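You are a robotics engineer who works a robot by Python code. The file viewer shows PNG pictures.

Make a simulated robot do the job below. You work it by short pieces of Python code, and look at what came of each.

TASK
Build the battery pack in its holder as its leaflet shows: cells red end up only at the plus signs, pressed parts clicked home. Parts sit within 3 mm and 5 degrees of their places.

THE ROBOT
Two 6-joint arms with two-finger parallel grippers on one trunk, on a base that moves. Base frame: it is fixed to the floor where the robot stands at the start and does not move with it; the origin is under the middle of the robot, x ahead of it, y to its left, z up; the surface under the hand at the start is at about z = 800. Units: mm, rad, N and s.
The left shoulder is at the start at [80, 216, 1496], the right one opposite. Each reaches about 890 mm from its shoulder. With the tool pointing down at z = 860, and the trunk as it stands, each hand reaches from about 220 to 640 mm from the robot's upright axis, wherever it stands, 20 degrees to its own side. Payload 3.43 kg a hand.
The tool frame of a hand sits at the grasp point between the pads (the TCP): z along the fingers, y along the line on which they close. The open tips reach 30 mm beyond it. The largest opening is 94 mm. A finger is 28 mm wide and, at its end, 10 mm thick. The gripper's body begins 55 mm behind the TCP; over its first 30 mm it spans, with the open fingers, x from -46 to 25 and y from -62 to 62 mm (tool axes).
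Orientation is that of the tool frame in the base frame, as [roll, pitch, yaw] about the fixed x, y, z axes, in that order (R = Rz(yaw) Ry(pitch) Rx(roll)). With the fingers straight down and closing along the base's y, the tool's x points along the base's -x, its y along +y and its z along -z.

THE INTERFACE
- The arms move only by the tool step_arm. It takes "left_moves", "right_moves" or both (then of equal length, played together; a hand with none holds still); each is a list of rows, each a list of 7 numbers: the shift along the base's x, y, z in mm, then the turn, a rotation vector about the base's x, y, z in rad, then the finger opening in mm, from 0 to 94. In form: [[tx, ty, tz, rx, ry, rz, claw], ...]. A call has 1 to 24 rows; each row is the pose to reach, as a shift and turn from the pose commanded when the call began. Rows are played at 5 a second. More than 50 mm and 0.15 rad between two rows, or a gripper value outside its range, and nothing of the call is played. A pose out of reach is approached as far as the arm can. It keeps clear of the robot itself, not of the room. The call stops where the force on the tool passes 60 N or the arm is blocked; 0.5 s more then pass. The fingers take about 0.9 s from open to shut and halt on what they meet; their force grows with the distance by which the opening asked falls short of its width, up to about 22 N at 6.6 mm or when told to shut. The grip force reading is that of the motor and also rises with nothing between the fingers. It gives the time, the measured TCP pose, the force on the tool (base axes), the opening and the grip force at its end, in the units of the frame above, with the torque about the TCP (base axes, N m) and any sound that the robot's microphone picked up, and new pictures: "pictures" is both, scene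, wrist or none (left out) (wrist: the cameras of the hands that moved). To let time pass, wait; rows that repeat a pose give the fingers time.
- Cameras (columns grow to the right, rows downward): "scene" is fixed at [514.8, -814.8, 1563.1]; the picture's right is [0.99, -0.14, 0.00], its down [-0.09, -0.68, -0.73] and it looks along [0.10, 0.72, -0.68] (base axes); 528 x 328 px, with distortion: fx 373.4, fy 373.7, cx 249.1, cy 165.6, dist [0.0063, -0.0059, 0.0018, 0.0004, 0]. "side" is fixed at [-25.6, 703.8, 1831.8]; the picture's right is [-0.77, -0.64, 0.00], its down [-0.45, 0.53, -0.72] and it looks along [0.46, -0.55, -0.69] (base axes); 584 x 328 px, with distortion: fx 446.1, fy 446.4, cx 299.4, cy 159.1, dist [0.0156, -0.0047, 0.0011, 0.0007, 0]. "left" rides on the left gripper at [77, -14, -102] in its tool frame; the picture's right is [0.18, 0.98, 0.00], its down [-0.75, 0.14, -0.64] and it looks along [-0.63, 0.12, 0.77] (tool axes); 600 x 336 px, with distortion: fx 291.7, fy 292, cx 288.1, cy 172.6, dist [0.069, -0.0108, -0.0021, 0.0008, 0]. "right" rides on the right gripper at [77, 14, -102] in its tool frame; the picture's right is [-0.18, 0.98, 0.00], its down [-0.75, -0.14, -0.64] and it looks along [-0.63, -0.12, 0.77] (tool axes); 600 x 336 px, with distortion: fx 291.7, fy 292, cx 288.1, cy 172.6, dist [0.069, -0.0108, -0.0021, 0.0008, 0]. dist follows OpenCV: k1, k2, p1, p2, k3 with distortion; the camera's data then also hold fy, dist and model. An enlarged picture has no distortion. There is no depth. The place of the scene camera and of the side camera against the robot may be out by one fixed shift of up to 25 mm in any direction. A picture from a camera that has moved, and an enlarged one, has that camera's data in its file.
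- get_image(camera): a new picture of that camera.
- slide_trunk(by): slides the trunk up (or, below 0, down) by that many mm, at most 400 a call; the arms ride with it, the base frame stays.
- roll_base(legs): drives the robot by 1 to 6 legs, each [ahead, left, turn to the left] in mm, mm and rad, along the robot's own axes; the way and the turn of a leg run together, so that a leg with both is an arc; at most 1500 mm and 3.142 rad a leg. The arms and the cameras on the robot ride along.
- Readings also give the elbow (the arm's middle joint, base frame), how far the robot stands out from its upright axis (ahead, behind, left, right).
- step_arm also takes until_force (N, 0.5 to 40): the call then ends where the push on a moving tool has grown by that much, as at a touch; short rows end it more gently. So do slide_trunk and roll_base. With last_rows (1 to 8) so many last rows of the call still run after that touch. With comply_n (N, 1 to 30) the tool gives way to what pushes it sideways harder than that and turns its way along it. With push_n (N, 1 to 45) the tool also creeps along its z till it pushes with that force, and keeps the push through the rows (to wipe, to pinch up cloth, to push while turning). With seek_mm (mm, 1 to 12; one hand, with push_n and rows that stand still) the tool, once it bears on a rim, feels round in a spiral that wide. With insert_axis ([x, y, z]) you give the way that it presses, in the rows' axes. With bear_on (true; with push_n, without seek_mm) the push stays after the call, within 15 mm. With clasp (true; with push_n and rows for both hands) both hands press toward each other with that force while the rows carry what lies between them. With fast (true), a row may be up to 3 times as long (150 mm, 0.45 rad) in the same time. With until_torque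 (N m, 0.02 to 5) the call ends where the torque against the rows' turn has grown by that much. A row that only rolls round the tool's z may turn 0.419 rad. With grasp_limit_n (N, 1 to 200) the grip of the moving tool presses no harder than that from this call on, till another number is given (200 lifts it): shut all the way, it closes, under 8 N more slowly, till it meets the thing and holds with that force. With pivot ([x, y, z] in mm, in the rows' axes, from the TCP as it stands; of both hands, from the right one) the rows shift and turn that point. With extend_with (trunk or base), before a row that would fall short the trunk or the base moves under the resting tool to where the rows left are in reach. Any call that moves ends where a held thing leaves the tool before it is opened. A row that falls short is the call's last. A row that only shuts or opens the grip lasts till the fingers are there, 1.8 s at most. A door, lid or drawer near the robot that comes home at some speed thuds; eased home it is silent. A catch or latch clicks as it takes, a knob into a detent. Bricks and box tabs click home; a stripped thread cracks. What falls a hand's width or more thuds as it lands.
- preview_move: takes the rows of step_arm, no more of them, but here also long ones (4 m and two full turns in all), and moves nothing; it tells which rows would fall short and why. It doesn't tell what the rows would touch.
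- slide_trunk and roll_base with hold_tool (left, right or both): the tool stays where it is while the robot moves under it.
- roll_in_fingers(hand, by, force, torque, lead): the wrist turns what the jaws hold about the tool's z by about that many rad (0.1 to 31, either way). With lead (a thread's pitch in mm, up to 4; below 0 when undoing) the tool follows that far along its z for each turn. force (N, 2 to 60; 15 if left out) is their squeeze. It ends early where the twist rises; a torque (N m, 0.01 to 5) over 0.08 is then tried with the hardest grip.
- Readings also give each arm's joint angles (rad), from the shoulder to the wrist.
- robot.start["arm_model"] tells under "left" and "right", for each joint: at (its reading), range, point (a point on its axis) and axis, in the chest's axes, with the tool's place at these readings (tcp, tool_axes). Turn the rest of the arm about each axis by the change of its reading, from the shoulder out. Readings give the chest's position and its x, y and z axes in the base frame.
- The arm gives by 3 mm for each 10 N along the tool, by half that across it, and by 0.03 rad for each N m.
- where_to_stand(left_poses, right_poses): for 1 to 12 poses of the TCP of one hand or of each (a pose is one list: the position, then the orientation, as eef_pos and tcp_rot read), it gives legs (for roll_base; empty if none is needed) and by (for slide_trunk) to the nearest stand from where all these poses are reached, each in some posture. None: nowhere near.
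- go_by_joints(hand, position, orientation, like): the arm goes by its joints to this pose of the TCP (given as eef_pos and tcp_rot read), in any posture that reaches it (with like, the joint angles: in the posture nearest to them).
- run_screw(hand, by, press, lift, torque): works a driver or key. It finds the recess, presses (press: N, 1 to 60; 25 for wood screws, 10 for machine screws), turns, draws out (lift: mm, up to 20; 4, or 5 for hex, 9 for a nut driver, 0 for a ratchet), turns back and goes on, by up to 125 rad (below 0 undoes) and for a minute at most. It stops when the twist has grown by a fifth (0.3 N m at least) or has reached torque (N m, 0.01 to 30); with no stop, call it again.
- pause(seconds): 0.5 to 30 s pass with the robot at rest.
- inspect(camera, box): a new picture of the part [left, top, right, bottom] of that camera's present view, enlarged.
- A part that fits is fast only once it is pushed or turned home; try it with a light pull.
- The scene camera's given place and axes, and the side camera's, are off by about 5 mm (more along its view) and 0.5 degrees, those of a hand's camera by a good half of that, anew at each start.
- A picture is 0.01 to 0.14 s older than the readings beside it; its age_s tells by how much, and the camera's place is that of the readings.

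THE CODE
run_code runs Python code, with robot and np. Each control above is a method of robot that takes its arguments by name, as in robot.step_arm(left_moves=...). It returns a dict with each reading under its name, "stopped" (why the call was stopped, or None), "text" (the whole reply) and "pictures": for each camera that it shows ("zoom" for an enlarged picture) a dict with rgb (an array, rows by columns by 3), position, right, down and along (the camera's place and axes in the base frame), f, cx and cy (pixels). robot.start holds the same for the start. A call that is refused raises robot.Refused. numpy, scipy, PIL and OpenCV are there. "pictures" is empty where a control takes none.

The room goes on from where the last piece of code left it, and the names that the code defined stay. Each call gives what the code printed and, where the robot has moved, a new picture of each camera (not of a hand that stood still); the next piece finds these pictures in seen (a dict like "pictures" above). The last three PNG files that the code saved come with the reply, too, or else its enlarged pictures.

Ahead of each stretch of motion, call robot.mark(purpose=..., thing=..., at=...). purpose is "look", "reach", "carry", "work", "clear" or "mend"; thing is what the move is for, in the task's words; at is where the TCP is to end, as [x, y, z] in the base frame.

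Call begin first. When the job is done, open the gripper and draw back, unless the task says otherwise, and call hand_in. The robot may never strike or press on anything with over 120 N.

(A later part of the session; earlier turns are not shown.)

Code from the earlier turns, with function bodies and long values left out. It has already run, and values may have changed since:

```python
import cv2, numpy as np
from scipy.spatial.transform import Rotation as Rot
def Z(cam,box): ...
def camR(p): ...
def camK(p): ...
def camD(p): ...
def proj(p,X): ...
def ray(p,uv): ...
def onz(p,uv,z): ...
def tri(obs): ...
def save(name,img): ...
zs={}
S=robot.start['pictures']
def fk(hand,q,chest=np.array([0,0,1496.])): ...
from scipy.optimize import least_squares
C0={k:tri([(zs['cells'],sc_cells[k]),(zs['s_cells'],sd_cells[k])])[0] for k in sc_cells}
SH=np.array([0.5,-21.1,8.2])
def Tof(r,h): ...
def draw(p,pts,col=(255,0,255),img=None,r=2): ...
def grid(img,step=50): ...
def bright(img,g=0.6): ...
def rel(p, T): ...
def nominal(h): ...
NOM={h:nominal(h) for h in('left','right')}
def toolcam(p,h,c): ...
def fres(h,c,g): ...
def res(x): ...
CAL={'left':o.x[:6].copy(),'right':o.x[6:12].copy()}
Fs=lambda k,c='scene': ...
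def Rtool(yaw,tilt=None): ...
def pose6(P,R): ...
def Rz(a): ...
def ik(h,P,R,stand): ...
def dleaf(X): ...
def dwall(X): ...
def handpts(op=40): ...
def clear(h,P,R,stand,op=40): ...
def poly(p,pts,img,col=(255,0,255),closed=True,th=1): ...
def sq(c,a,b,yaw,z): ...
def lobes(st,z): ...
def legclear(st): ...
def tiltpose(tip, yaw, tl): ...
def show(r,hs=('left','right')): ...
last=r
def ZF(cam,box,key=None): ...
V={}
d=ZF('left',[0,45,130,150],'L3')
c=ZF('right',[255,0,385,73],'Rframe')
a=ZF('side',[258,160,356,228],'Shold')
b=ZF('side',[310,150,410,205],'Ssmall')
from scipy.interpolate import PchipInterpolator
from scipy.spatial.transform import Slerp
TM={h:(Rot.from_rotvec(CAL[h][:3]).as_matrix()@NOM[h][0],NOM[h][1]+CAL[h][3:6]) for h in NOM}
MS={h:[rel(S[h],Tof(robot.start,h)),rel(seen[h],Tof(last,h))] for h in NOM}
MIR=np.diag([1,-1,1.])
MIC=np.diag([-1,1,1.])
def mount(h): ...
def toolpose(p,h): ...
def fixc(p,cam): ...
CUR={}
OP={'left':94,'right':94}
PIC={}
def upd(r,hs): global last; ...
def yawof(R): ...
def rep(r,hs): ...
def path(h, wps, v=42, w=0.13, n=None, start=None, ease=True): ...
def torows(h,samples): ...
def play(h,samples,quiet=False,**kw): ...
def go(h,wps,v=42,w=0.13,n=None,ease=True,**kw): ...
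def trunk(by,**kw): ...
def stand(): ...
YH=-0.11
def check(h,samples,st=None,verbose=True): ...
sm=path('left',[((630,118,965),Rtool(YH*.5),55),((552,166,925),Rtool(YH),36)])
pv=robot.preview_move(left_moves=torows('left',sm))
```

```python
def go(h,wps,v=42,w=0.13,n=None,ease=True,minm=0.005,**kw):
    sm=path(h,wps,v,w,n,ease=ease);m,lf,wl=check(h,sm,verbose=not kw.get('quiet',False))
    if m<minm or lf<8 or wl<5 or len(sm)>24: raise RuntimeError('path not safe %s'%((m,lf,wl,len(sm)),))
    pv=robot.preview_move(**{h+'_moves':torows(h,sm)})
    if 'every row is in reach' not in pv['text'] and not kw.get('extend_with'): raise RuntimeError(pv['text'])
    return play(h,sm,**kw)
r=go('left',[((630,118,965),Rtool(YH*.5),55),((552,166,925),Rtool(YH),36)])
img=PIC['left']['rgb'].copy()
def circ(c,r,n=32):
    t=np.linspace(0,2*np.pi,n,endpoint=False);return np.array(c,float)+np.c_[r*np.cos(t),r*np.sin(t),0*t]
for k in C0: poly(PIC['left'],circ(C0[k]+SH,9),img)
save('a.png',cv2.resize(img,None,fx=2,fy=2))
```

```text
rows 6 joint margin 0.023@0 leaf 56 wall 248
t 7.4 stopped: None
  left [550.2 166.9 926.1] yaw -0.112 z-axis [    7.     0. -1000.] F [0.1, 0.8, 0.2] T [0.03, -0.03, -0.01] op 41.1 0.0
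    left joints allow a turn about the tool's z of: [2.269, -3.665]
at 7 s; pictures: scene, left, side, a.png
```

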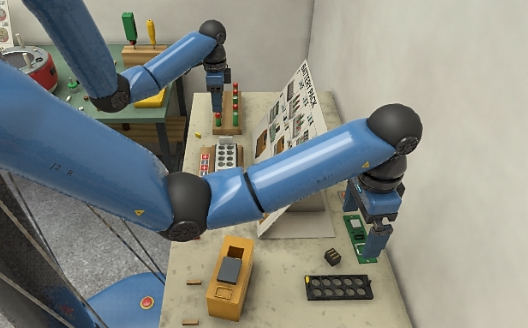

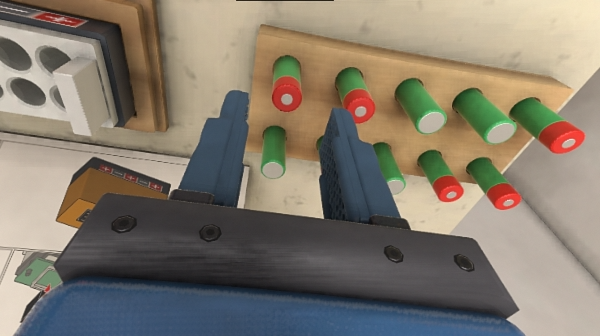

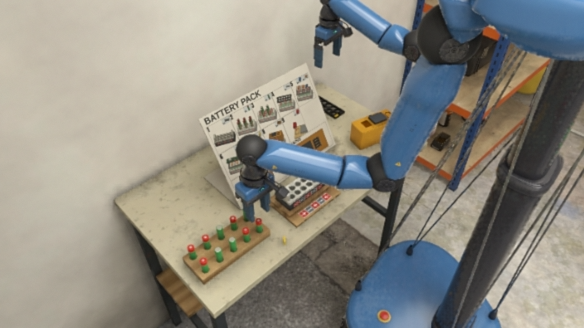

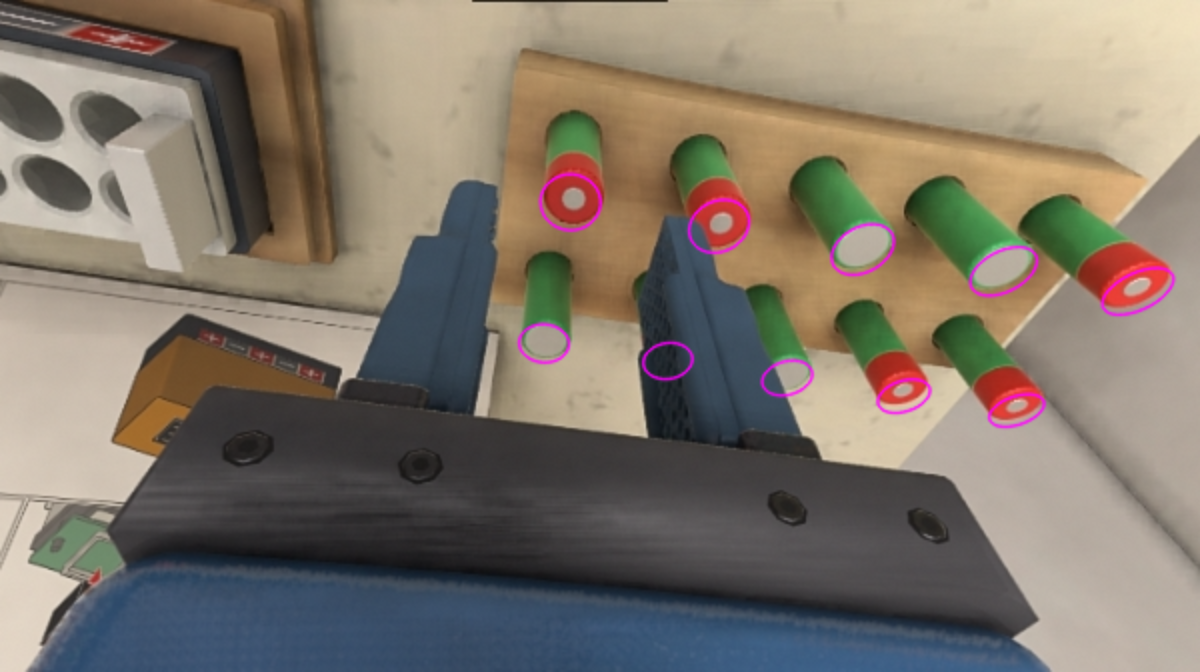

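```python
def ortho(p,c,z,yaw,hu,hv,s=8):
    # view from above as the robot sees it: picture right = -y', up = +x'
    W,H=int(2*hu*s),int(2*hv*s);a,b=np.meshgrid(np.arange(W),np.arange(H))
    X=np.c_[(H/2-b.ravel())/s,(W/2-a.ravel())/s,np.zeros(W*H)]@Rz(yaw).T+[c[0],c[1],z]
    R=camR(p);Y=(X-p['position'])@R.T;x=Y[:,0]/Y[:,2];y=Y[:,1]/Y[:,2];k1,k2,p1,p2,k3=camD(p);r2=x*x+y*y;d=1+k1*r2+k2*r2*r2
    xd=x*d+2*p1*x*y+p2*(r2+2*x*x);yd=y*d+p1*(r2+2*y*y)+2*p2*x*y;K=camK(p)
    img=cv2.remap(p['rgb'],(K[0,0]*xd+K[0,2]).reshape(H,W).astype(np.float32),(K[1,1]*yd+K[1,2]).reshape(H,W).astype(np.float32),cv2.INTER_CUBIC)
    back=lambda a,b:np.array([(H/2-b)/s,(W/2-a)/s,0])@Rz(yaw).T+[c[0],c[1],z]
    return img,back
def zoomat(cam,pts,pad=6):
    u=proj(PIC[cam] if cam in('left','right') else fixc(S[cam],cam),pts);H,W=S[cam]['rgb'].shape[:2]
    l,t=np.maximum(u.min(0)-pad,0);r_,b=np.minimum(u.max(0)+pad,[W,H])
    return ZF(cam,[l,t,r_,b])
def captop(p,c):
    img,back=ortho(p,c,c[2],0,11,11,8);hsv=cv2.cvtColor(img,cv2.COLOR_RGB2HSV)
    m=((hsv[...,1]<70)&(hsv[...,2]>110)).astype(np.uint8);n,lab,st,ce=cv2.connectedComponentsWithStats(m)
    l=lab[88,88]
    if l==0: return None
    return back(*ce[l]),2*np.sqrt(st[l,4]/np.pi)/8
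upd(robot.get_image(camera='left')|{k:v for k,v in last.items() if k!='pictures'},['left']);print(CUR['left'][0],CUR['left'][1][:,2]*1000)
l0=fixc(zs['l_cells'],'left');CELL={}
for k in C0:
    c=C0[k]+SH;p=zoomat('left',circ(c,12),8);a=captop(p,c);b=captop(l0,c)
    if a and b and k not in('a0','b1','b2'): 
        X,e=tri([(p,proj(p,a[0])[0]),(l0,proj(l0,b[0])[0])]);print(k,c,a,b,X,np.round(e[0],2))
    else: print(k,c,a,b)
    CELL[k]=a[0] if a else c
V['H0']=ZF('left',[0,0,175,140])
save('a.png',V['H0']['rgb'])
```

```text
[550.35 166.88 926.11] [   6.46    0.01 -999.98]
a0 [552.09 165.92 867.19] (array([550.95, 167.  , 867.19]), np.float64(6.820046342848882)) (array([552.55, 167.16, 867.19]), np.float64(6.040386635292231))
a1 [556.65 211.85 867.73] (array([555.75, 212.49, 867.73]), np.float64(6.793742230659745)) (array([556.99, 212.95, 867.73]), np.float64(6.602163284809975)) [556.84 212.76 866.62] 0.48
a2 [561.56 257.71 868.46] (array([560.49, 257.59, 868.46]), np.float64(15.005480856648978)) (array([561.92, 258.65, 868.46]), np.float64(15.158494288316499)) [561.91 258.5  866.88] 0.5
a3 [566.48 303.45 869.06] (array([565.11, 302.29, 869.06]), np.float64(14.938377575316663)) (array([566.8 , 304.14, 869.06]), np.float64(15.113147842350921)) [566.95 304.16 866.94] 0.54
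a4 [571.69 348.36 868.78] (array([570.17, 347.42, 868.78]), np.float64(6.790813262112033)) (array([571.89, 349.49, 868.78]), np.float64(6.3361529649252155)) [572.01 349.78 866.79] 0.55
b0 [607.61 159.96 867.19] (array([606.72, 160.78, 867.19]), np.float64(15.165054987298555)) (array([607.75, 160.72, 867.19]), np.float64(15.317773168878912)) [607.76 160.6  866.43] 0.36
b1 [612.81 206.04 867.19] None (array([612.69, 206.52, 867.19]), np.float64(6.505022712839493))
b2 [617.28 251.65 868.16] (array([615.03, 252.89, 868.16]), np.float64(13.080957846873217)) (array([619.85, 253.4 , 868.16]), np.float64(18.115669809738975))
b3 [622.51 297.15 869.09] (array([619.84, 295.96, 869.09]), np.float64(6.7790847330435975)) (array([621.91, 297.93, 869.09]), np.float64(6.345565428096185)) [622.62 297.94 866.73] 0.47
b4 [627.5  342.31 868.48] (array([625.32, 341.5 , 868.48]), np.float64(6.806906992726435)) (array([627.24, 343.29, 868.48]), np.float64(6.29836245111814)) [627.66 343.58 866.68] 0.5
at 7 s; pictures: a.png
```

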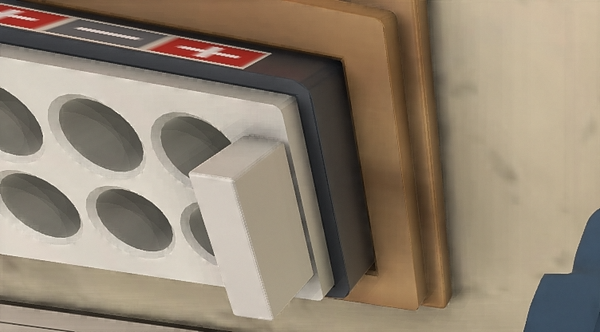

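```python
U=Rz(YH)[:,1];Vv=Rz(YH)[:,0];EZ=np.array([0,0,1.])
for i in range(5):
    CELL['a%d'%i]=np.array([551.8,167.0,866.7])+46*i*U;CELL['b%d'%i]=CELL['a%d'%i]+56.05*Vv
# holder grid from the hand camera view and side view
def holefit(p,c,z,yaw=YH):
    img,back=ortho(p,c,z,yaw,85,45,6);return img,back
HC=np.array([560.3,-24.,842.])
img,_=holefit(V['H0'],HC,842);img2,_=holefit(V['Shold'],HC,842)
for im in(img,img2):
    for i in range(-2,3):
        for j in(-.5,.5): cv2.circle(im,(int(510+i*24*6),int(270+j*24*6)),int(10.5*6),(255,0,255),1,cv2.LINE_AA)
save('a.png',np.vstack([img,img2]))
GD=14
def grip(h,op=0,**kw):
    P,R=CUR[h];return play(h,[(P,R,op)],**kw)
robot.mark(purpose='reach',thing='cell, red end up',at=(CELL['a0']+EZ*(30-GD)).tolist())
sm=path('left',[(CELL['a0']+EZ*(30-GD),Rtool(YH),36)],v=30);sm.append((sm[-1][0],sm[-1][1],0));r=play('left',sm)
```

```text
t 9.1 stopped: None
  left [553.6 167.  881.9] yaw -0.112 z-axis [   -7.    -0. -1000.] F [0.2, -0.3, -0.8] T [0.03, 0.02, 0.04] op 16.6 22.0
    left joints allow a turn about the tool's z of: [2.269, -3.665]
at 9 s; pictures: scene, left, side, a.png
```

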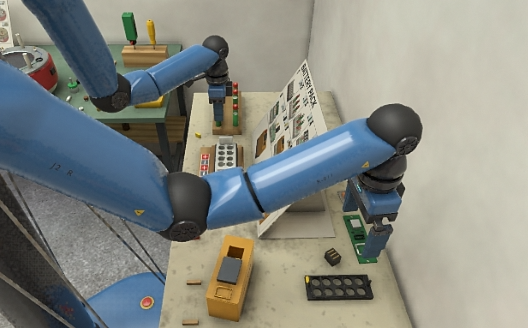

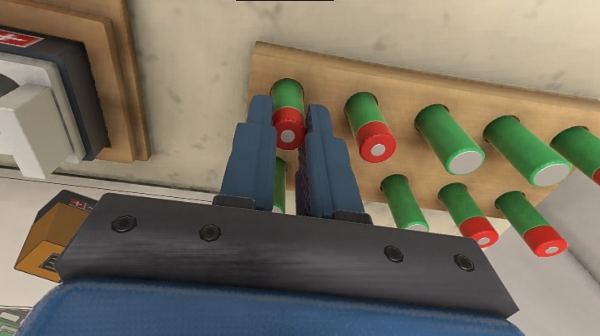

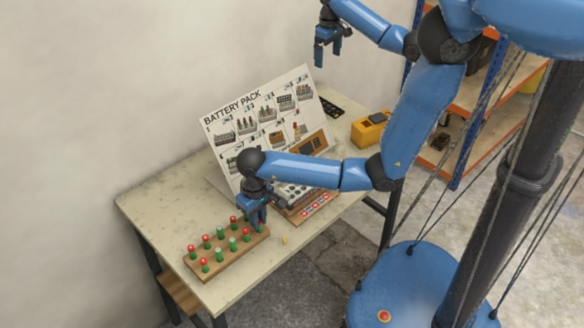

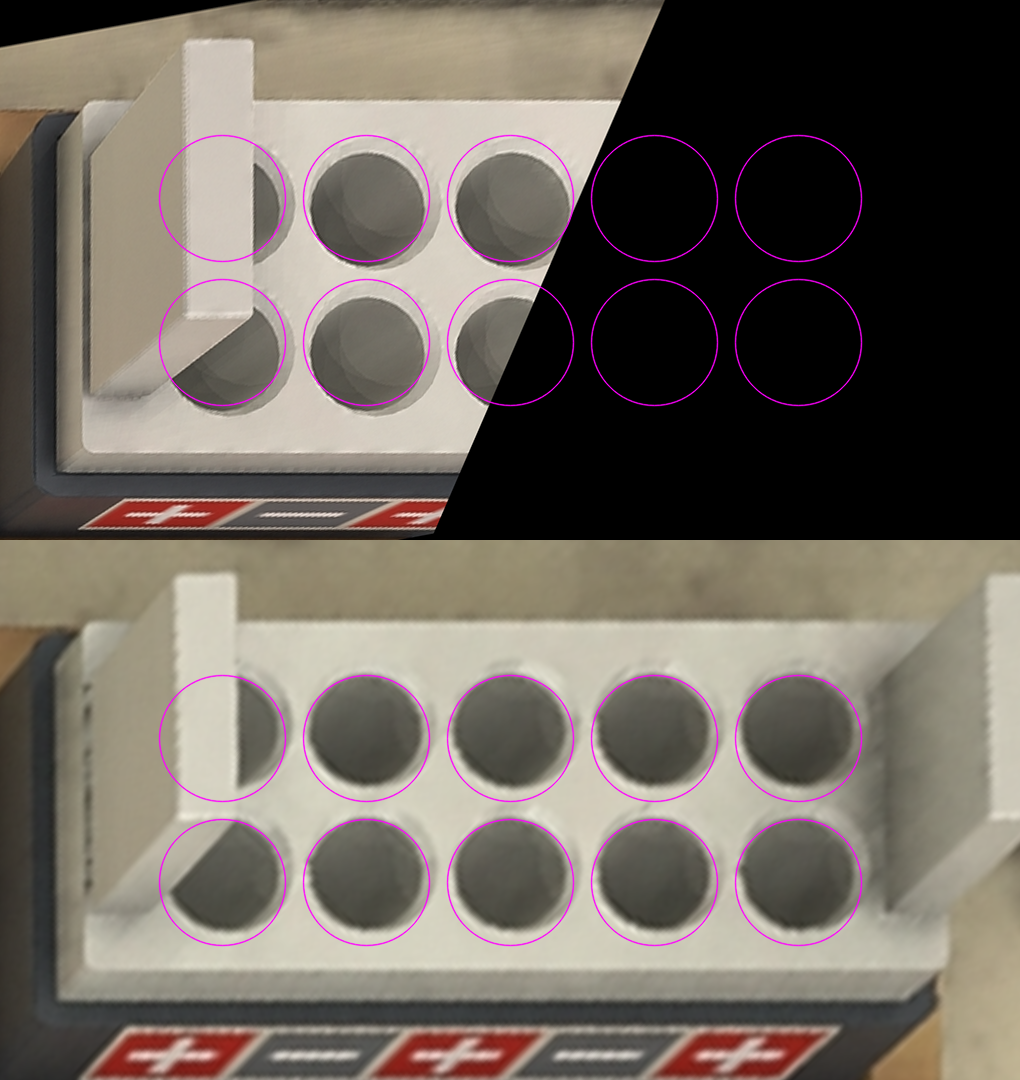

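```python
REF={h:CUR[h] for h in CUR}
def torows(h,samples):
    P0,R0=REF[h]
    return [[*map(float,p-P0),*map(float,Rot.from_matrix(R@R0.T).as_rotvec()),float(np.clip(o,0,94))] for p,R,o in samples]
_path=path
def path(h,wps,v=42,w=0.13,n=None,start=None,ease=True): return _path(h,wps,v,w,n,REF[h] if start is None else start,ease)
def play(h,samples,quiet=False,sync=True,**kw):
    rows=torows(h,samples)
    r=robot.step_arm(**{h+'_moves':rows},pictures='wrist',**kw);OP[h]=rows[-1][6];upd(r,[h])
    if not quiet or r['stopped']:
        rep(r,[h]);print('    err',(CUR[h][0]-samples[-1][0]).round(1),(Rot.from_matrix(CUR[h][1]@samples[-1][1].T).as_rotvec()*1000).round(0))
    REF[h]=CUR[h] if (sync or r['stopped']) else (samples[-1][0],samples[-1][1])
    return r
def rep(r,hs):
    print('t',r['time_s'],'stopped:',r['stopped'])
    for h in hs:
        P,R=CUR[h];print(' ',h,P.round(1),'yaw %.3f'%yawof(R),'z-axis',(R[:,2]*1000).round(0),'F',r[h+'_ft_force'],'T',r[h+'_ft_torque'],'op',r[h+'_opening'],r[h+'_gripper_force'])
    for l in r['text'].split('\n'):
        if not any(l.startswith(k) for k in('left_','right_','time_s','trunk travel','stands out','chest ','robot x','at ','left joints allow','right joints allow')): print('   ',l)
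def safe(h,sm,minm=0.005,quiet=False):
    m,lf,wl=check(h,sm,verbose=not quiet)
    if m<minm or lf<8 or wl<5 or len(sm)>24: raise RuntimeError('path not safe %s'%((m,lf,wl,len(sm)),))
    pv=robot.preview_move(**{h+'_moves':torows(h,sm)})
    if 'every row is in reach' not in pv['text']: raise RuntimeError(pv['text'])
    return sm
def grip(h,op=0,**kw):
    P,R=REF[h];return play(h,[(P,R,op)],**kw)
HC=np.array([560.3,-24.,842.])-0.9*Vv-0.6*U
def hole(i,j): return HC+U*24*i+Vv*24*j   # i -2..2 (right to left), j -.5 near, .5 far
def held(h,Pobj,Robj):
    P,R=CUR[h];return R.T@(np.array(Pobj)-P),R.T@Robj
def toolfor(G,Pobj,Robj):
    R=Robj@G[1].T;return np.array(Pobj)-R@G[0],R
G=held('left',CELL['a0']-EZ*65,Rz(YH));print(G[0])
def carrycell(G,src,dst,zc=881,hover=850):
    b=src-EZ*65;d=dst-b;d[2]=0;e=d/np.linalg.norm(d)
    pts=[b+EZ*35,np.r_[(b+e*4)[:2],zc-10],np.r_[(b+e*30)[:2],zc],np.r_[(dst-e*22)[:2],zc],np.r_[dst[:2],zc-10],np.r_[dst[:2],hover]]
    return [(*toolfor(G,p,Rz(YH)),0) for p in pts]
wp=carrycell(G,CELL['a0'],hole(-2,.5))
robot.mark(purpose='carry',thing='cell, red end up',at=(wp[-1][0]-EZ*30).tolist())
sm=safe('left',path('left',wp,v=36));print(np.array([s[0] for s in sm]))
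r=play('left',sm)
V['H1']=ZF('left',[230,20,560,205]);V['H1z']=ZF('left',[235,40,345,160])
save('a.png',np.vstack([V['H1']['rgb'],V['H1z']['rgb']]))
```

```text
[ 1.29 -0.13 80.19]
rows 11 joint margin 0.032@7 leaf 98 wall 336
[[553.63 167.01 901.  ]
 [553.69 165.96 935.72]
 [554.83 146.64 959.83]
 [556.87 112.06 961.18]
 [558.92  77.37 961.18]
 [560.96  42.68 961.18]
 [563.01   7.98 961.18]
 [565.06 -26.71 961.18]
 [567.1  -61.22 959.47]
 [567.82 -73.52 940.61]
 [567.82 -73.52 930.18]]
t 11.8 stopped: None
  left [565.7 -71.8 930.2] yaw -0.111 z-axis [   -2.     1. -1000.] F [-0.4, 0.3, -0.8] T [-0.02, -0.01, 0.0] op 16.6 22.3
    err [-2.2  1.8 -0. ] [ 1. -5.  1.]
at 12 s; pictures: scene, left, side, a.png
```

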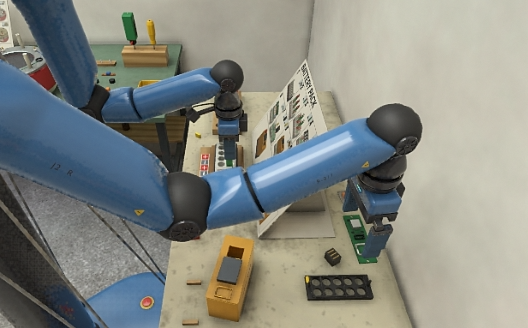

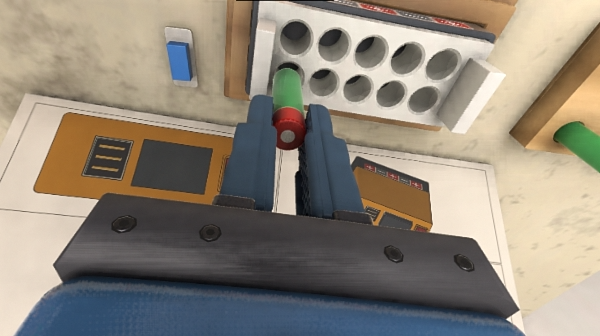

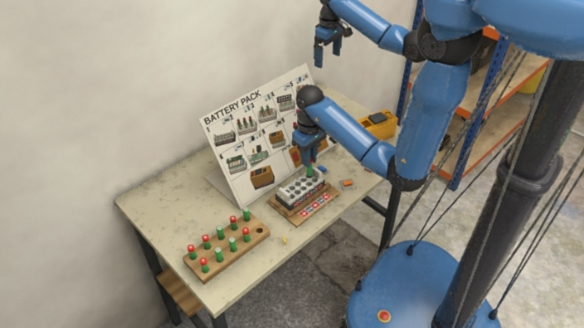

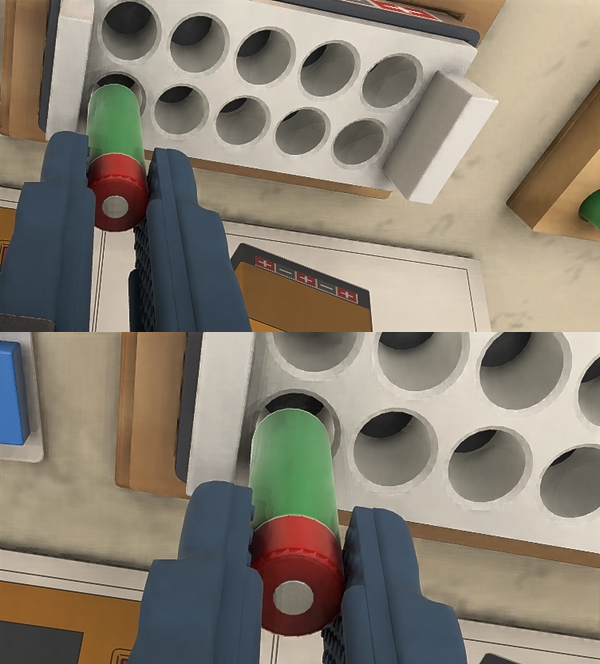

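```python
from scipy.ndimage import map_coordinates,gaussian_filter
def edgefit(views,model,x0,prior=None,rng=(8,4,3),thr=3,sig=1.0,verbose=True):
    # model(x)-> list of (points Nx3, sign, views or None); sign>0: brighter to the left-hand normal side, 0: any colour edge
    x=np.array(x0,float);x0=x.copy();ims=[gaussian_filter(p['rgb'].astype(float),(sig,sig,0)) for p in views]
    for R_ in rng:
        obs=[];M=model(x)
        for vi,p in enumerate(views):
            H,W=ims[vi].shape[:2]
            for ci,c in enumerate(M):
                if len(c)>2 and c[2] is not None and vi not in c[2]: continue
                u=proj(p,c[0]);t=np.gradient(u,axis=0);t/=np.linalg.norm(t,axis=1)[:,None]+1e-9;n=np.c_[t[:,1],-t[:,0]]
                s=np.arange(-R_-1,R_+1.01,.25);Q=u[:,None]+s[None,:,None]*n[:,None]
                I=np.stack([map_coordinates(ims[vi][...,k],[Q[...,1],Q[...,0]],order=1,mode='nearest') for k in range(3)],-1)
                g=(I[:,8:]-I[:,:-8])/2;g=np.linalg.norm(g,axis=2)/1.73 if c[1]==0 else g.mean(2)*c[1];ss=s[4:-4]
                j=g.argmax(1);gm=g.max(1);ok=(gm>thr)&(j>0)&(j<len(ss)-1)&(u[:,0]>R_)&(u[:,0]<W-R_)&(u[:,1]>R_)&(u[:,1]<H-R_)
                if ok.any(): obs.append((vi,ci,np.where(ok)[0],(u+ss[j][:,None]*n)[ok],n[ok]))
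        def res(x):
            M=model(x);o=[((proj(views[vi],M[ci][0][id_])-q)*n).sum(1) for vi,ci,id_,q,n in obs]
            if prior is not None:o.append((x-x0)/np.array(prior))
            return np.concatenate(o)
        o=least_squares(res,x,loss='soft_l1' if R_>4 else 'cauchy',f_scale=.7,x_scale='jac');x=o.x
    if verbose: print('fit',np.round(x,3).tolist(),'n',len(o.fun),'med',np.median(np.abs(o.fun)).round(2))
    return x
def overlay(views,M,name='a.png',g=1,fx=1):
    out=[]
    for vi,p in enumerate(views):
        img=cv2.resize(bright(p['rgb'],g),None,fx=fx,fy=fx,interpolation=cv2.INTER_CUBIC)
        for c in M:
            if len(c)>2 and c[2] is not None and vi not in c[2]: continue
            for u in (proj(p,c[0])+.5)*fx-.5: cv2.circle(img,(int(round(u[0]*16)),int(round(u[1]*16))),10,(255,0,255),-1,cv2.LINE_AA,4)
        out.append(img)
    W=max(o.shape[1] for o in out);out=[np.pad(o,((0,0),(0,W-o.shape[1]),(0,0))) for o in out]
    if len(out)>2:
        H=max(o.shape[0] for o in out);out=[np.pad(o,((0,H-o.shape[0]),(0,0),(0,0))) for o in out]
        if len(out)%2: out.append(out[0]*0)
        save(name,np.vstack([np.hstack(out[i:i+2]) for i in range(0,len(out),2)]))
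    else: save(name,np.vstack(out))
V['H2']=ZF('left',[265,5,470,120])
def mholes(x):
    out=[]
    for i in range(-2,3):
        for j in(-.5,.5):
            if (i,j)==(-2,.5): continue
            c=np.array(x[:3])+Rz(x[3])@[x[5]*j,x[5]*i,0];out.append((circ(c,x[4],40),1,[1] if i==2 else None))
    return out
for sg in(1,-1):
    f=lambda x:[(a,sg,c) for a,b,c in mholes(x)]
    x=edgefit([V['H0'],V['H2']],f,[*(HC-EZ*1),YH,9.5,24],prior=[5,5,5,.1,2,1],thr=6)
    if sg==1:x1=x
    else:x2=x
overlay([V['H0'],V['H2']],mholes(x1),'a.png',fx=1.5);overlay([V['H0'],V['H2']],mholes(x2),'b.png',fx=1.5)
```

```text
fit [559.714, -23.429, 840.79, -0.147, 10.673, 23.592] n 46 med 0.4
fit [557.605, -22.724, 843.34, -0.113, 9.401, 23.941] n 294 med 0.48
at 12 s; pictures: a.png, b.png
```

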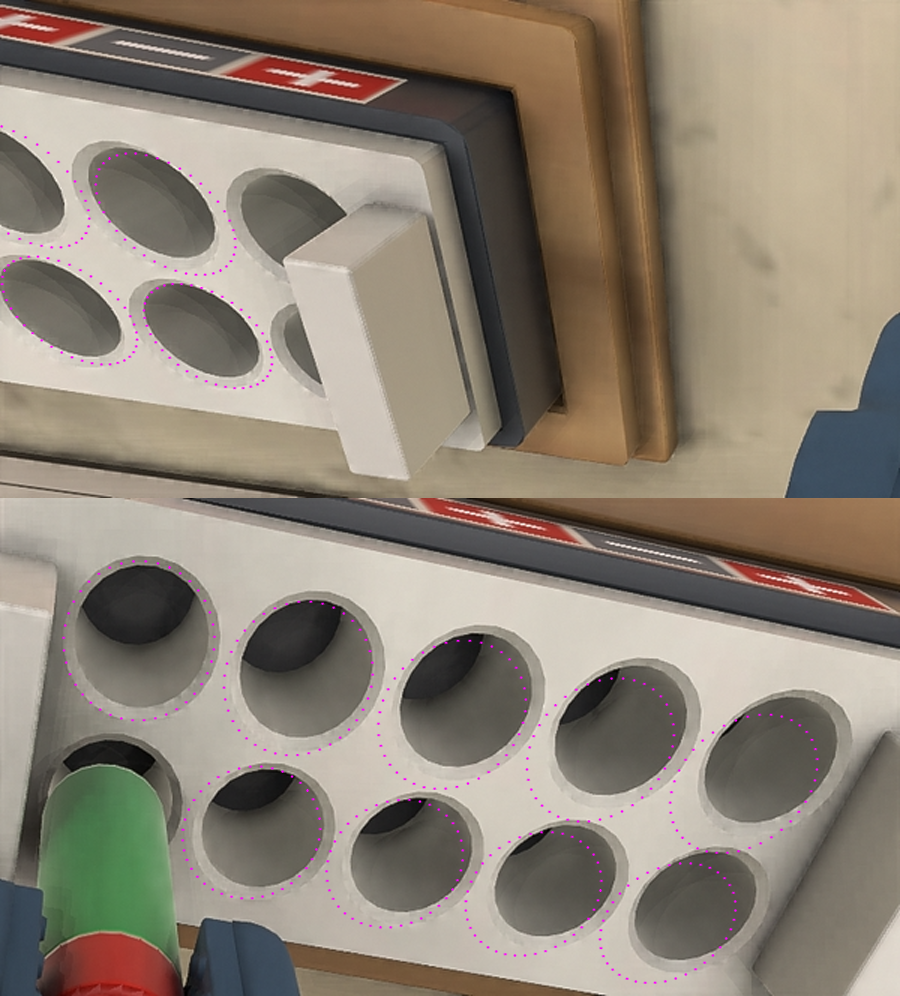

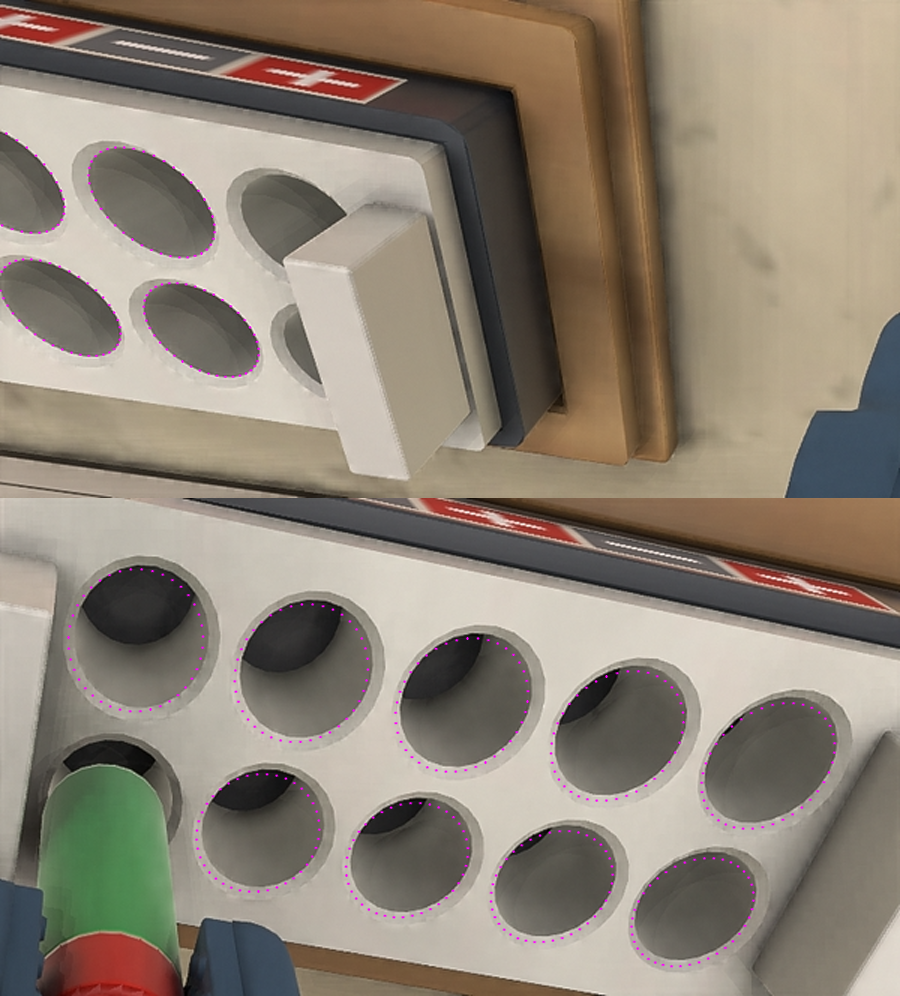

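```python
f=lambda x:[(a,-1,None) for a,b,c in mholes(x)]
xa=edgefit([V['H2']],f,[557.6,-22.2,843.3,-.113,9.4,24],prior=[5,5,5,.1,2,.0001],thr=3)
overlay([V['H2']],f(xa),'a.png',fx=1.5)
f0=lambda x:[(a,-1,None) for a,b,c in mholes(x) if c is None]
xb=edgefit([V['H0']],f0,[557.6,-22.7,843.3,-.113,9.4,24],prior=[5,5,5,.1,2,.0001],thr=6)
def cellmodel(p,x,L=65,r=9.1):
    # x: top centre (3) , tilt x,y of the axis (bottom offset)
    top=np.array(x[:3]);bot=top+np.array([x[3],x[4],-L]);ax=(top-bot)/np.linalg.norm(top-bot)
    e=p['position']-bot;e-=ax*(e@ax);D=np.linalg.norm(e);e/=D;s=np.cross(ax,e);a=np.arccos(r/D)
    ring=lambda c,rr,t:c+rr*(np.cos(t)[:,None]*e+np.sin(t)[:,None]*s)
    t=np.linspace(-1.25,1.25,24);hh=np.linspace(3,42,20)[:,None]
    return [(ring(bot+ax*.3,r,t),0),(bot+ax*hh+r*(np.cos(a)*e+np.sin(a)*s),0),(bot+ax*hh+r*(np.cos(a)*e-np.sin(a)*s),0),(ring(top,3.4,np.linspace(0,6.2,24)),0)]
P,R=CUR['left'];bot=P+R@G[0];top=bot+R@G[1][:,2]*65;print('expected top,bottom',top,bot)
xc=edgefit([V['H1z']],lambda x:cellmodel(V['H1z'],x),[*top,*(bot-top)[:2]],prior=[3,3,.3,3,3],rng=(6,3,3))
print('bottom',xc[:2]+xc[3:5]);overlay([V['H1z']],cellmodel(V['H1z'],xc),'b.png',fx=2)
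for h in MS: print(h,np.array([m[1] for m in MS[h]]).mean(0),np.array([m[1] for m in MS[h]]).std(0),len(MS[h]))
```

```text
fit [557.539, -21.691, 841.279, -0.11, 9.421, 24.0] n 366 med 0.23
fit [557.74, -22.843, 843.273, -0.111, 9.398, 24.0] n 139 med 0.02
expected top,bottom [563.9  -71.74 914.99] [564.23 -71.66 849.99]
fit [563.612, -71.348, 914.991, 0.48, -0.484] n 82 med 0.26
bottom [564.09 -71.83]
left [  77.59  -14.6  -102.68] [1.11 1.08 0.57] 8
right [  76.83   14.41 -102.36] [0.66 0.66 0.17] 3
at 12 s; pictures: a.png, b.png
```

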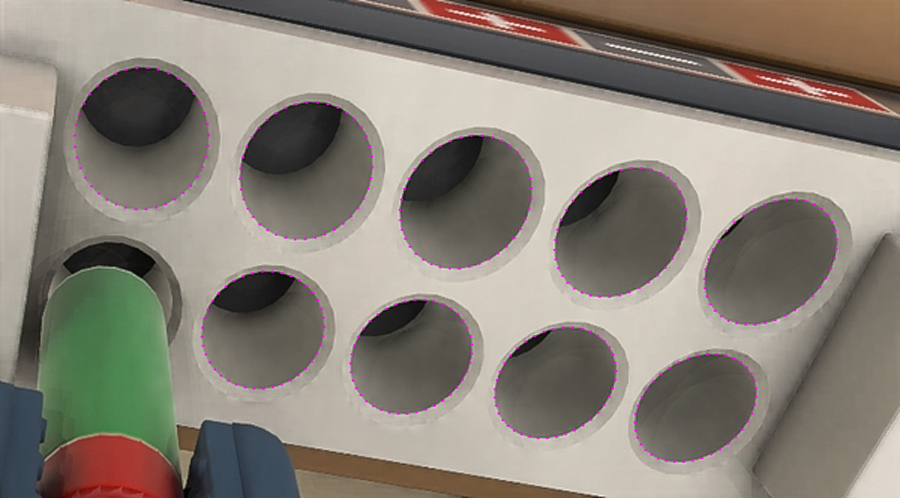

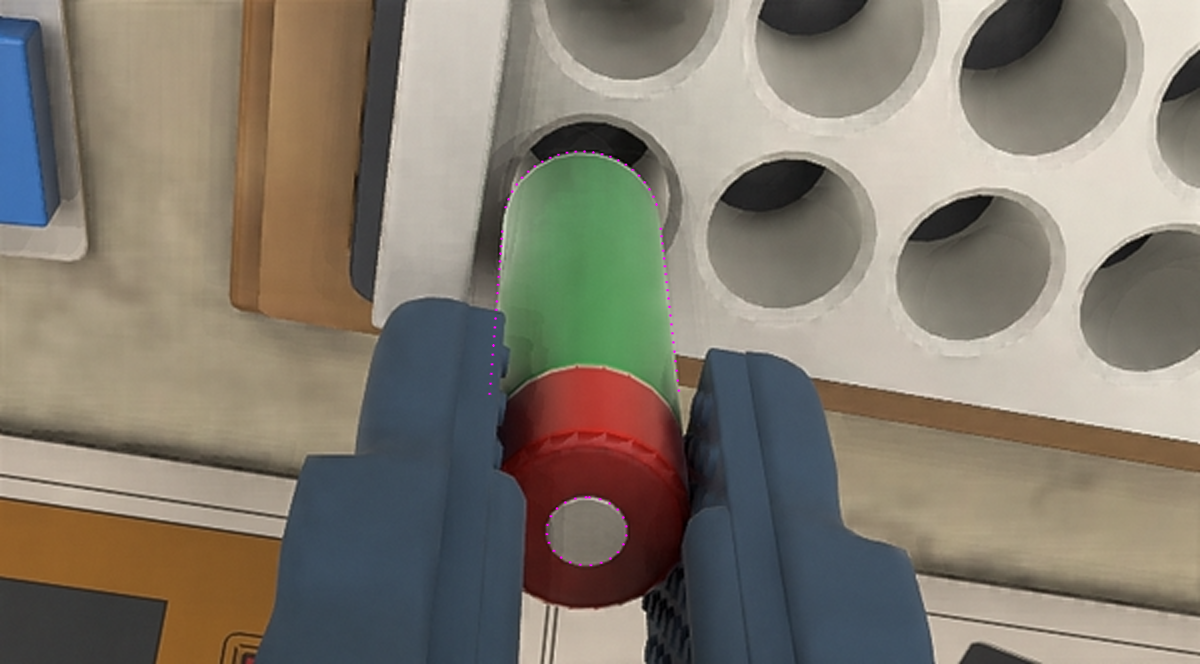

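```python
HC=np.array([557.55,-21.7,842.5])
d=hole(-2,.5)[:2]-(xc[:2]+xc[3:5]);print(d)
P,R=REF['left'];Pe=np.r_[P[:2]+d,900.5]
sm=[(np.r_[Pe[:2],z],R,0) for z in(925,920,915,910,905,900.5)]
r=play('left',sm,until_force=6)
```

```text
[0.12 1.1 ]
t 13.4 stopped: None
  left [568.  -72.1 901.2] yaw -0.112 z-axis [   -3.     2. -1000.] F [0.0, 0.9, -0.5] T [-0.02, 0.04, 0.0] op 16.6 22.0
    err [ 2.3 -1.4  0.7] [ 1.  1. -1.]
at 13 s; pictures: scene, left, side
```

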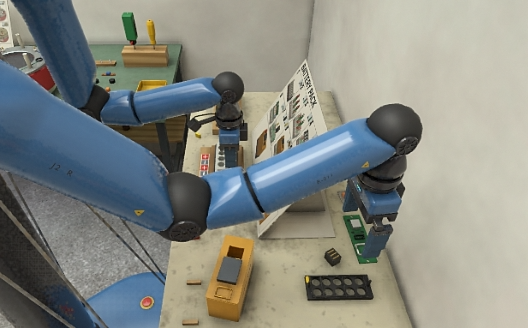

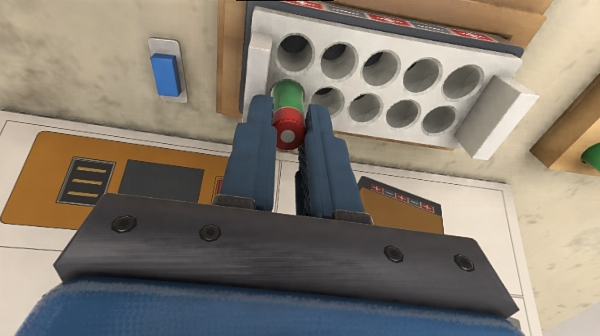

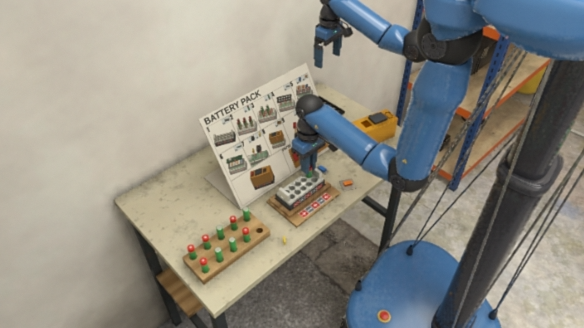

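```python
def gridmodel(x,skip=()):
    return [(circ(np.array(x[:3])+Rz(x[3])@[24*j,24*i,0],9.41,40),-1) for i in range(-2,3) for j in(-.5,.5) if (i,j) not in skip]
p=ZF('left',[270,20,500,149]);xg=edgefit([p],lambda x:gridmodel(x,[(-2,.5),(-1,.5)]),[557.55+1,-21.7-.7,841.3,YH],rng=(10,6,3,3))
overlay([p],gridmodel(xg),'a.png',fx=1.5)
print(last['left_eef_pos'],CUR['left'][0],last['left_joint angles'],last['chest position'],last['robot x, y, heading'])
print(fk('left',last['left_joint angles'],np.array([156,-271.5,1440.5]))[0])
print(p['raw'])
```

```text
fit [559.383, -23.039, 841.669, -0.109] n 319 med 0.24
[566.9, -72.3, 901.8] [568.03 -72.09 901.19] [-0.054, -0.063, 0.0, 1.84, -0.002, -1.78, -0.061] [156.1, -272.2, 1440.8] [155.7, -270.9, 0.002]
[567.17 -73.37 900.57]
{'position': array([ 489.9,  -78. , 1003.9]), 'right': array([-0.07,  1.  ,  0.  ]), 'down': array([0.77, 0.05, 0.64]), 'along': array([ 0.64,  0.05, -0.77])}
at 13 s; pictures: a.png
```

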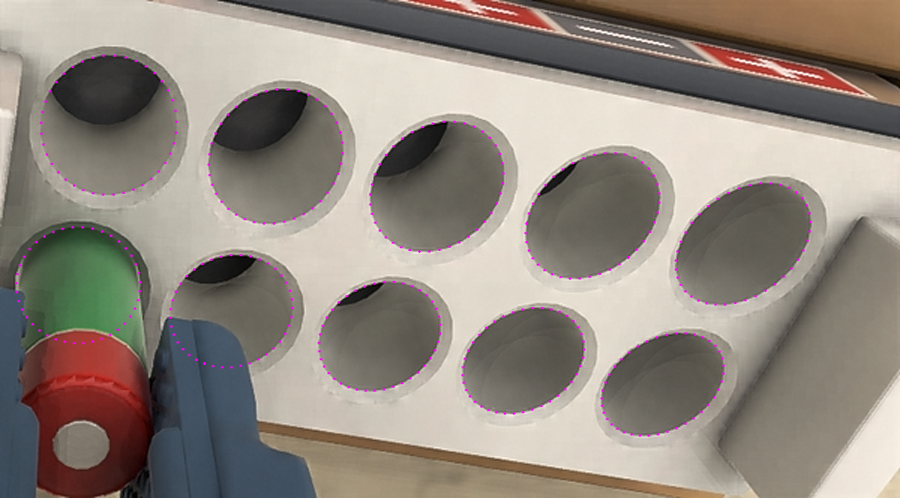

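```python
VAR={'left':[.25,.0015**2],'right':[.5,.002**2]}
REF['left']=(np.array([567.0,-71.9,900.4]),Rtool(YH-.001,Vv*0.001+U*0.003))
REF['right']=(np.array([774.6,-432.6,1034.2]),Rtool(0.0))
print(REF['left'][1][:,2])
def meas(r,h,p):
    P1,R1=toolpose(p,h);T=Tof(r,h)
    return (P1+T[:3,3])/2,Rot.from_matrix([R1,T[:3,:3]]).mean().as_matrix()
def fixc(p,cam):
    q=dict(p);q['raw']={k:p[k] for k in('position','right','down','along')}
    if cam in('scene','side'): q['position']=np.array(p['position'])+SH
    else:
        P,R=CUR[cam];q['P'],q['R']=P,R
        q['position']=P+R@TM[cam][1];q['right'],q['down'],q['along']=TM[cam][0]@R.T
    return q
LOG=[]
def fuse(r,h,pred,q=(.03,.0004**2)):
    p=r['pictures'].get(h) if r.get('pictures') else None
    if p is None: p=robot.get_image(camera=h)['pictures'][h]
    MS[h].append(rel(p,Tof(r,h)));Pm,Rm=meas(r,h,p)
    v=[VAR[h][0]+q[0],VAR[h][1]+q[1]];k=[v[0]/(v[0]+.6),v[1]/(v[1]+.002**2)]
    dP=Pm-pred[0];dR=Rot.from_matrix(Rm@pred[1].T).as_rotvec()
    REF[h]=CUR[h]=(pred[0]+k[0]*dP,Rot.from_rotvec(k[1]*dR).as_matrix()@pred[1]);VAR[h]=[v[0]*(1-k[0]),v[1]*(1-k[1])]
    PIC[h]=fixc(p,h);LOG.append((h,pred,Pm,Rm));return dP,dR
def play(h,samples,quiet=False,loose=False,**kw):
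    global last
    rows=torows(h,samples)
    r=robot.step_arm(**{h+'_moves':rows},pictures='wrist',**kw);OP[h]=rows[-1][6];last=r
    odd=bool(r['stopped']) or 'out of reach' in r['text'] or loose or 'push_n' in kw or 'comply_n' in kw
    dP,dR=fuse(r,h,samples[-1][:2],(1e4,1.) if odd else (.03,.0004**2))
    if not quiet or odd: rep(r,[h]);print('    resid',dP.round(1),(dR*1000).round(0))
    return r
def trunk(by,**kw):
    global last
    z0=last['chest position'][2];r=robot.slide_trunk(by=by,**kw);last=r
    for h in('left','right'):
        hold=kw.get('hold_tool') in(h,'both')
        print(h,fuse(r,h,(REF[h][0]+(0 if hold else by)*EZ,REF[h][1]),(1e4,1.) if r['stopped'] else (1. if hold else .3,.001**2)))
    rep(r,['left','right']);print('chest',r['chest position']);return r
CUR.update(REF)
HC=np.array([558.55,-22.8,842.4])
def fetch(k,zt=917):
    P,R=REF['left'];t=CELL[k]+EZ*(30-GD);d=t-P;d[2]=0;e=d/np.linalg.norm(d)
    s0=[(P,R,30)];OP['left']=30
    wp=[(P+EZ*10,R,30),(np.r_[(P+e*22)[:2],zt+3],None,32),(np.r_[(t-e*22)[:2],zt+3],Rtool(YH),34),(np.r_[t[:2],zt-12],None,34),(t,None,34)]
    sm=s0+path('left',wp,v=40);sm.append((t,Rtool(YH),0))
    return sm
robot.mark(purpose='reach',thing='cell, red end up',at=(CELL['a1']+EZ*16).tolist())
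sm=safe('left',fetch('a1'));print(np.array([s[0] for s in sm]));r=play('left',sm)
save('a.png',ZF('side',[258,160,356,228])['rgb'])
```

```text
[-0.  0. -1.]
rows 12 joint margin 0.167@2 leaf 84 wall 338
[[567.   -71.9  900.4 ]
 [566.71 -63.84 916.98]
 [565.37 -26.29 920.  ]
 [564.02  11.66 920.  ]
 [562.67  49.61 920.  ]
 [561.31  87.55 920.  ]
 [559.96 125.5  920.  ]
 [558.61 163.44 920.  ]
 [557.27 200.89 917.07]
 [556.85 212.72 894.09]
 [556.85 212.72 882.7 ]
 [556.85 212.72 882.7 ]]
t 16.9 stopped: None
  left [556.7 212.9 882.9] yaw -0.112 z-axis [   -0.     1. -1000.] F [-0.2, -0.6, 0.9] T [0.04, 0.03, 0.03] op 17.0 22.5
    resid [-0.6  0.6  0.8] [ 3.  1. -5.]
at 17 s; pictures: scene, left, side, a.png
```

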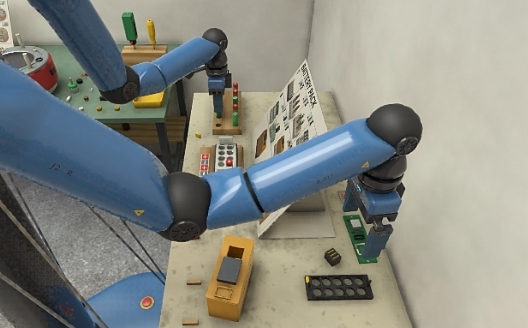

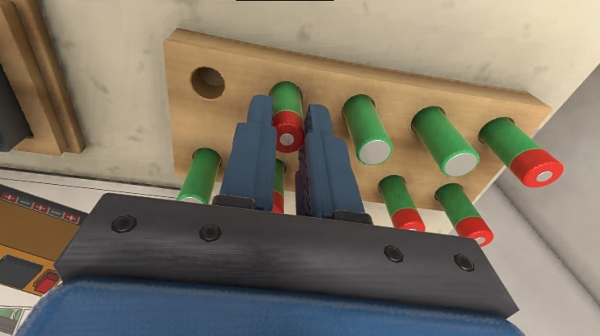

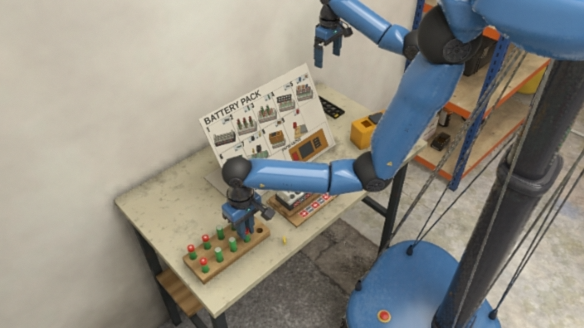

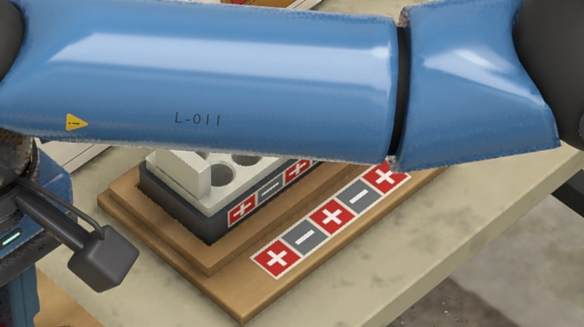

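```python
def path(h,wps,v=42,w=0.13,n=None,start=None,ease=True):
    # wps: (P,R,opening[,speed of the segment that ends here]); None keeps the former value
    P0,R0=REF[h] if start is None else start
    Ps=[np.array(P0)];Rs=[R0];Os=[OP[h]];vs=[]
    for wp in wps:
        P,R,o=wp[:3];vs.append(wp[3] if len(wp)>3 else v)
        Ps.append(Ps[-1] if P is None else np.array(P,float));Rs.append(Rs[-1] if R is None else R);Os.append(Os[-1] if o is None else o)
    rot=Rot.from_matrix(Rs);c=[0]
    for i in range(1,len(Ps)): c.append(c[-1]+max(np.linalg.norm(Ps[i]-Ps[i-1])/vs[i-1],(rot[i]*rot[i-1].inv()).magnitude()/w,0.05))
    f=PchipInterpolator(c,Ps) if len(Ps)>2 else (lambda s:Ps[0]+np.outer(np.array(s)/c[-1],Ps[1]-Ps[0]))
    sl=Slerp(c,rot);ss=np.linspace(0,c[-1],600);PP=f(ss);RR=sl(ss)
    dc=np.maximum(np.maximum(np.linalg.norm(np.diff(PP,axis=0),axis=1)/47,(RR[1:]*RR[:-1].inv()).magnitude()/.145),np.diff(ss));cc=np.r_[0,np.cumsum(dc)]
    N=int(np.ceil(cc[-1]+(0.9 if ease else 0))) if n is None else n
    N=max(N,1);sp=np.ones(N)
    if ease and N>2: sp[0]=.65;sp[-1]=.45
    s=np.interp(np.cumsum(sp)/sp.sum()*cc[-1],cc,ss);s=np.clip(s,0,c[-1])
    return [(p,R,float(np.interp(x,c,Os))) for p,R,x in zip(f(s),sl(s).as_matrix(),s)]
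def cellinhand(red=True,name=None):
    p=ZF('left',[235,50,345,160]);P,R=CUR['left'];top=P+R@[0,0,30-GD]
    def m(x):
        M=cellmodel(p,x)
        if not red: M[3]=(circ(x[:3],7.55,24),0)
        return M
    a=captop(p,top)
    if a: top=a[0]
    x=edgefit([p],m,[*top,0,0],prior=[3,3,.2,2,2],rng=(6,3,3))
    if name: overlay([p],m(x),name,fx=1.5)
    return x
p=ZF('scene',[200,135,260,190]);img=p['rgb'].copy()
for z in(872,): poly(p,circ(np.r_[hole(-2,.5)[:2],z],9),img)
poly(p,circ(hole(-1,-.5),10.7),img);save('b.png',img)
x=cellinhand(name='a.png');print(x[:3]-CELL['a1'])
def carrycell(G,dst,zc=881,hover=848):
    P,R=REF['left'];b=P+R@G[0];d=dst-b;d[2]=0;e=d/np.linalg.norm(d)
    pts=[(b+EZ*40,30),(np.r_[(b+e*3)[:2],zc-8],30),(np.r_[(b+e*28)[:2],zc],32),(np.r_[(dst-e*26)[:2],zc],44),(np.r_[(dst-e*1.5)[:2],zc-4],22),(np.r_[dst[:2],zc-14],14),(np.r_[dst[:2],hover],16)]
    return [(*toolfor(G,p,Rz(YH)),0,v) for p,v in pts]
G=held('left',np.r_[x[:2],x[2]-65],Rz(YH));print(G[0])
wp=carrycell(G,hole(0,.5))
robot.mark(purpose='carry',thing='cell, red end up',at=(wp[-1][0]-EZ*36).tolist())
sm=safe('left',path('left',wp));print(np.array([s[0] for s in sm]))
r=play('left',sm)
```

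```text
fit [558.799, 213.274, 864.13, 6.754, 0.516] n 82 med 0.42
[ 1.95  0.55 -2.57]
[-2.12  0.51 83.81]
rows 12 joint margin 0.029@7 leaf 103 wall 342
[[556.67 212.9  901.57]
 [556.67 212.76 930.8 ]
 [556.84 209.37 957.71]
 [558.39 177.81 964.81]
 [560.44 136.27 964.81]
 [562.64  91.47 964.81]
 [564.84  46.78 964.81]
 [566.69   9.07 964.81]
 [567.99 -17.25 963.08]
 [568.34 -24.36 953.94]
 [568.35 -24.49 939.04]
 [568.35 -24.49 931.81]]
t 19.7 stopped: None
  left [568.5 -24.7 931.6] yaw -0.113 z-axis [   -1.     1. -1000.] F [0.7, 0.4, -0.3] T [-0.03, -0.03, -0.01] op 17.0 22.1
    resid [ 0.5 -0.9 -0.7] [-0.  1. -3.]
at 20 s; pictures: scene, left, side, b.png, a.png
```

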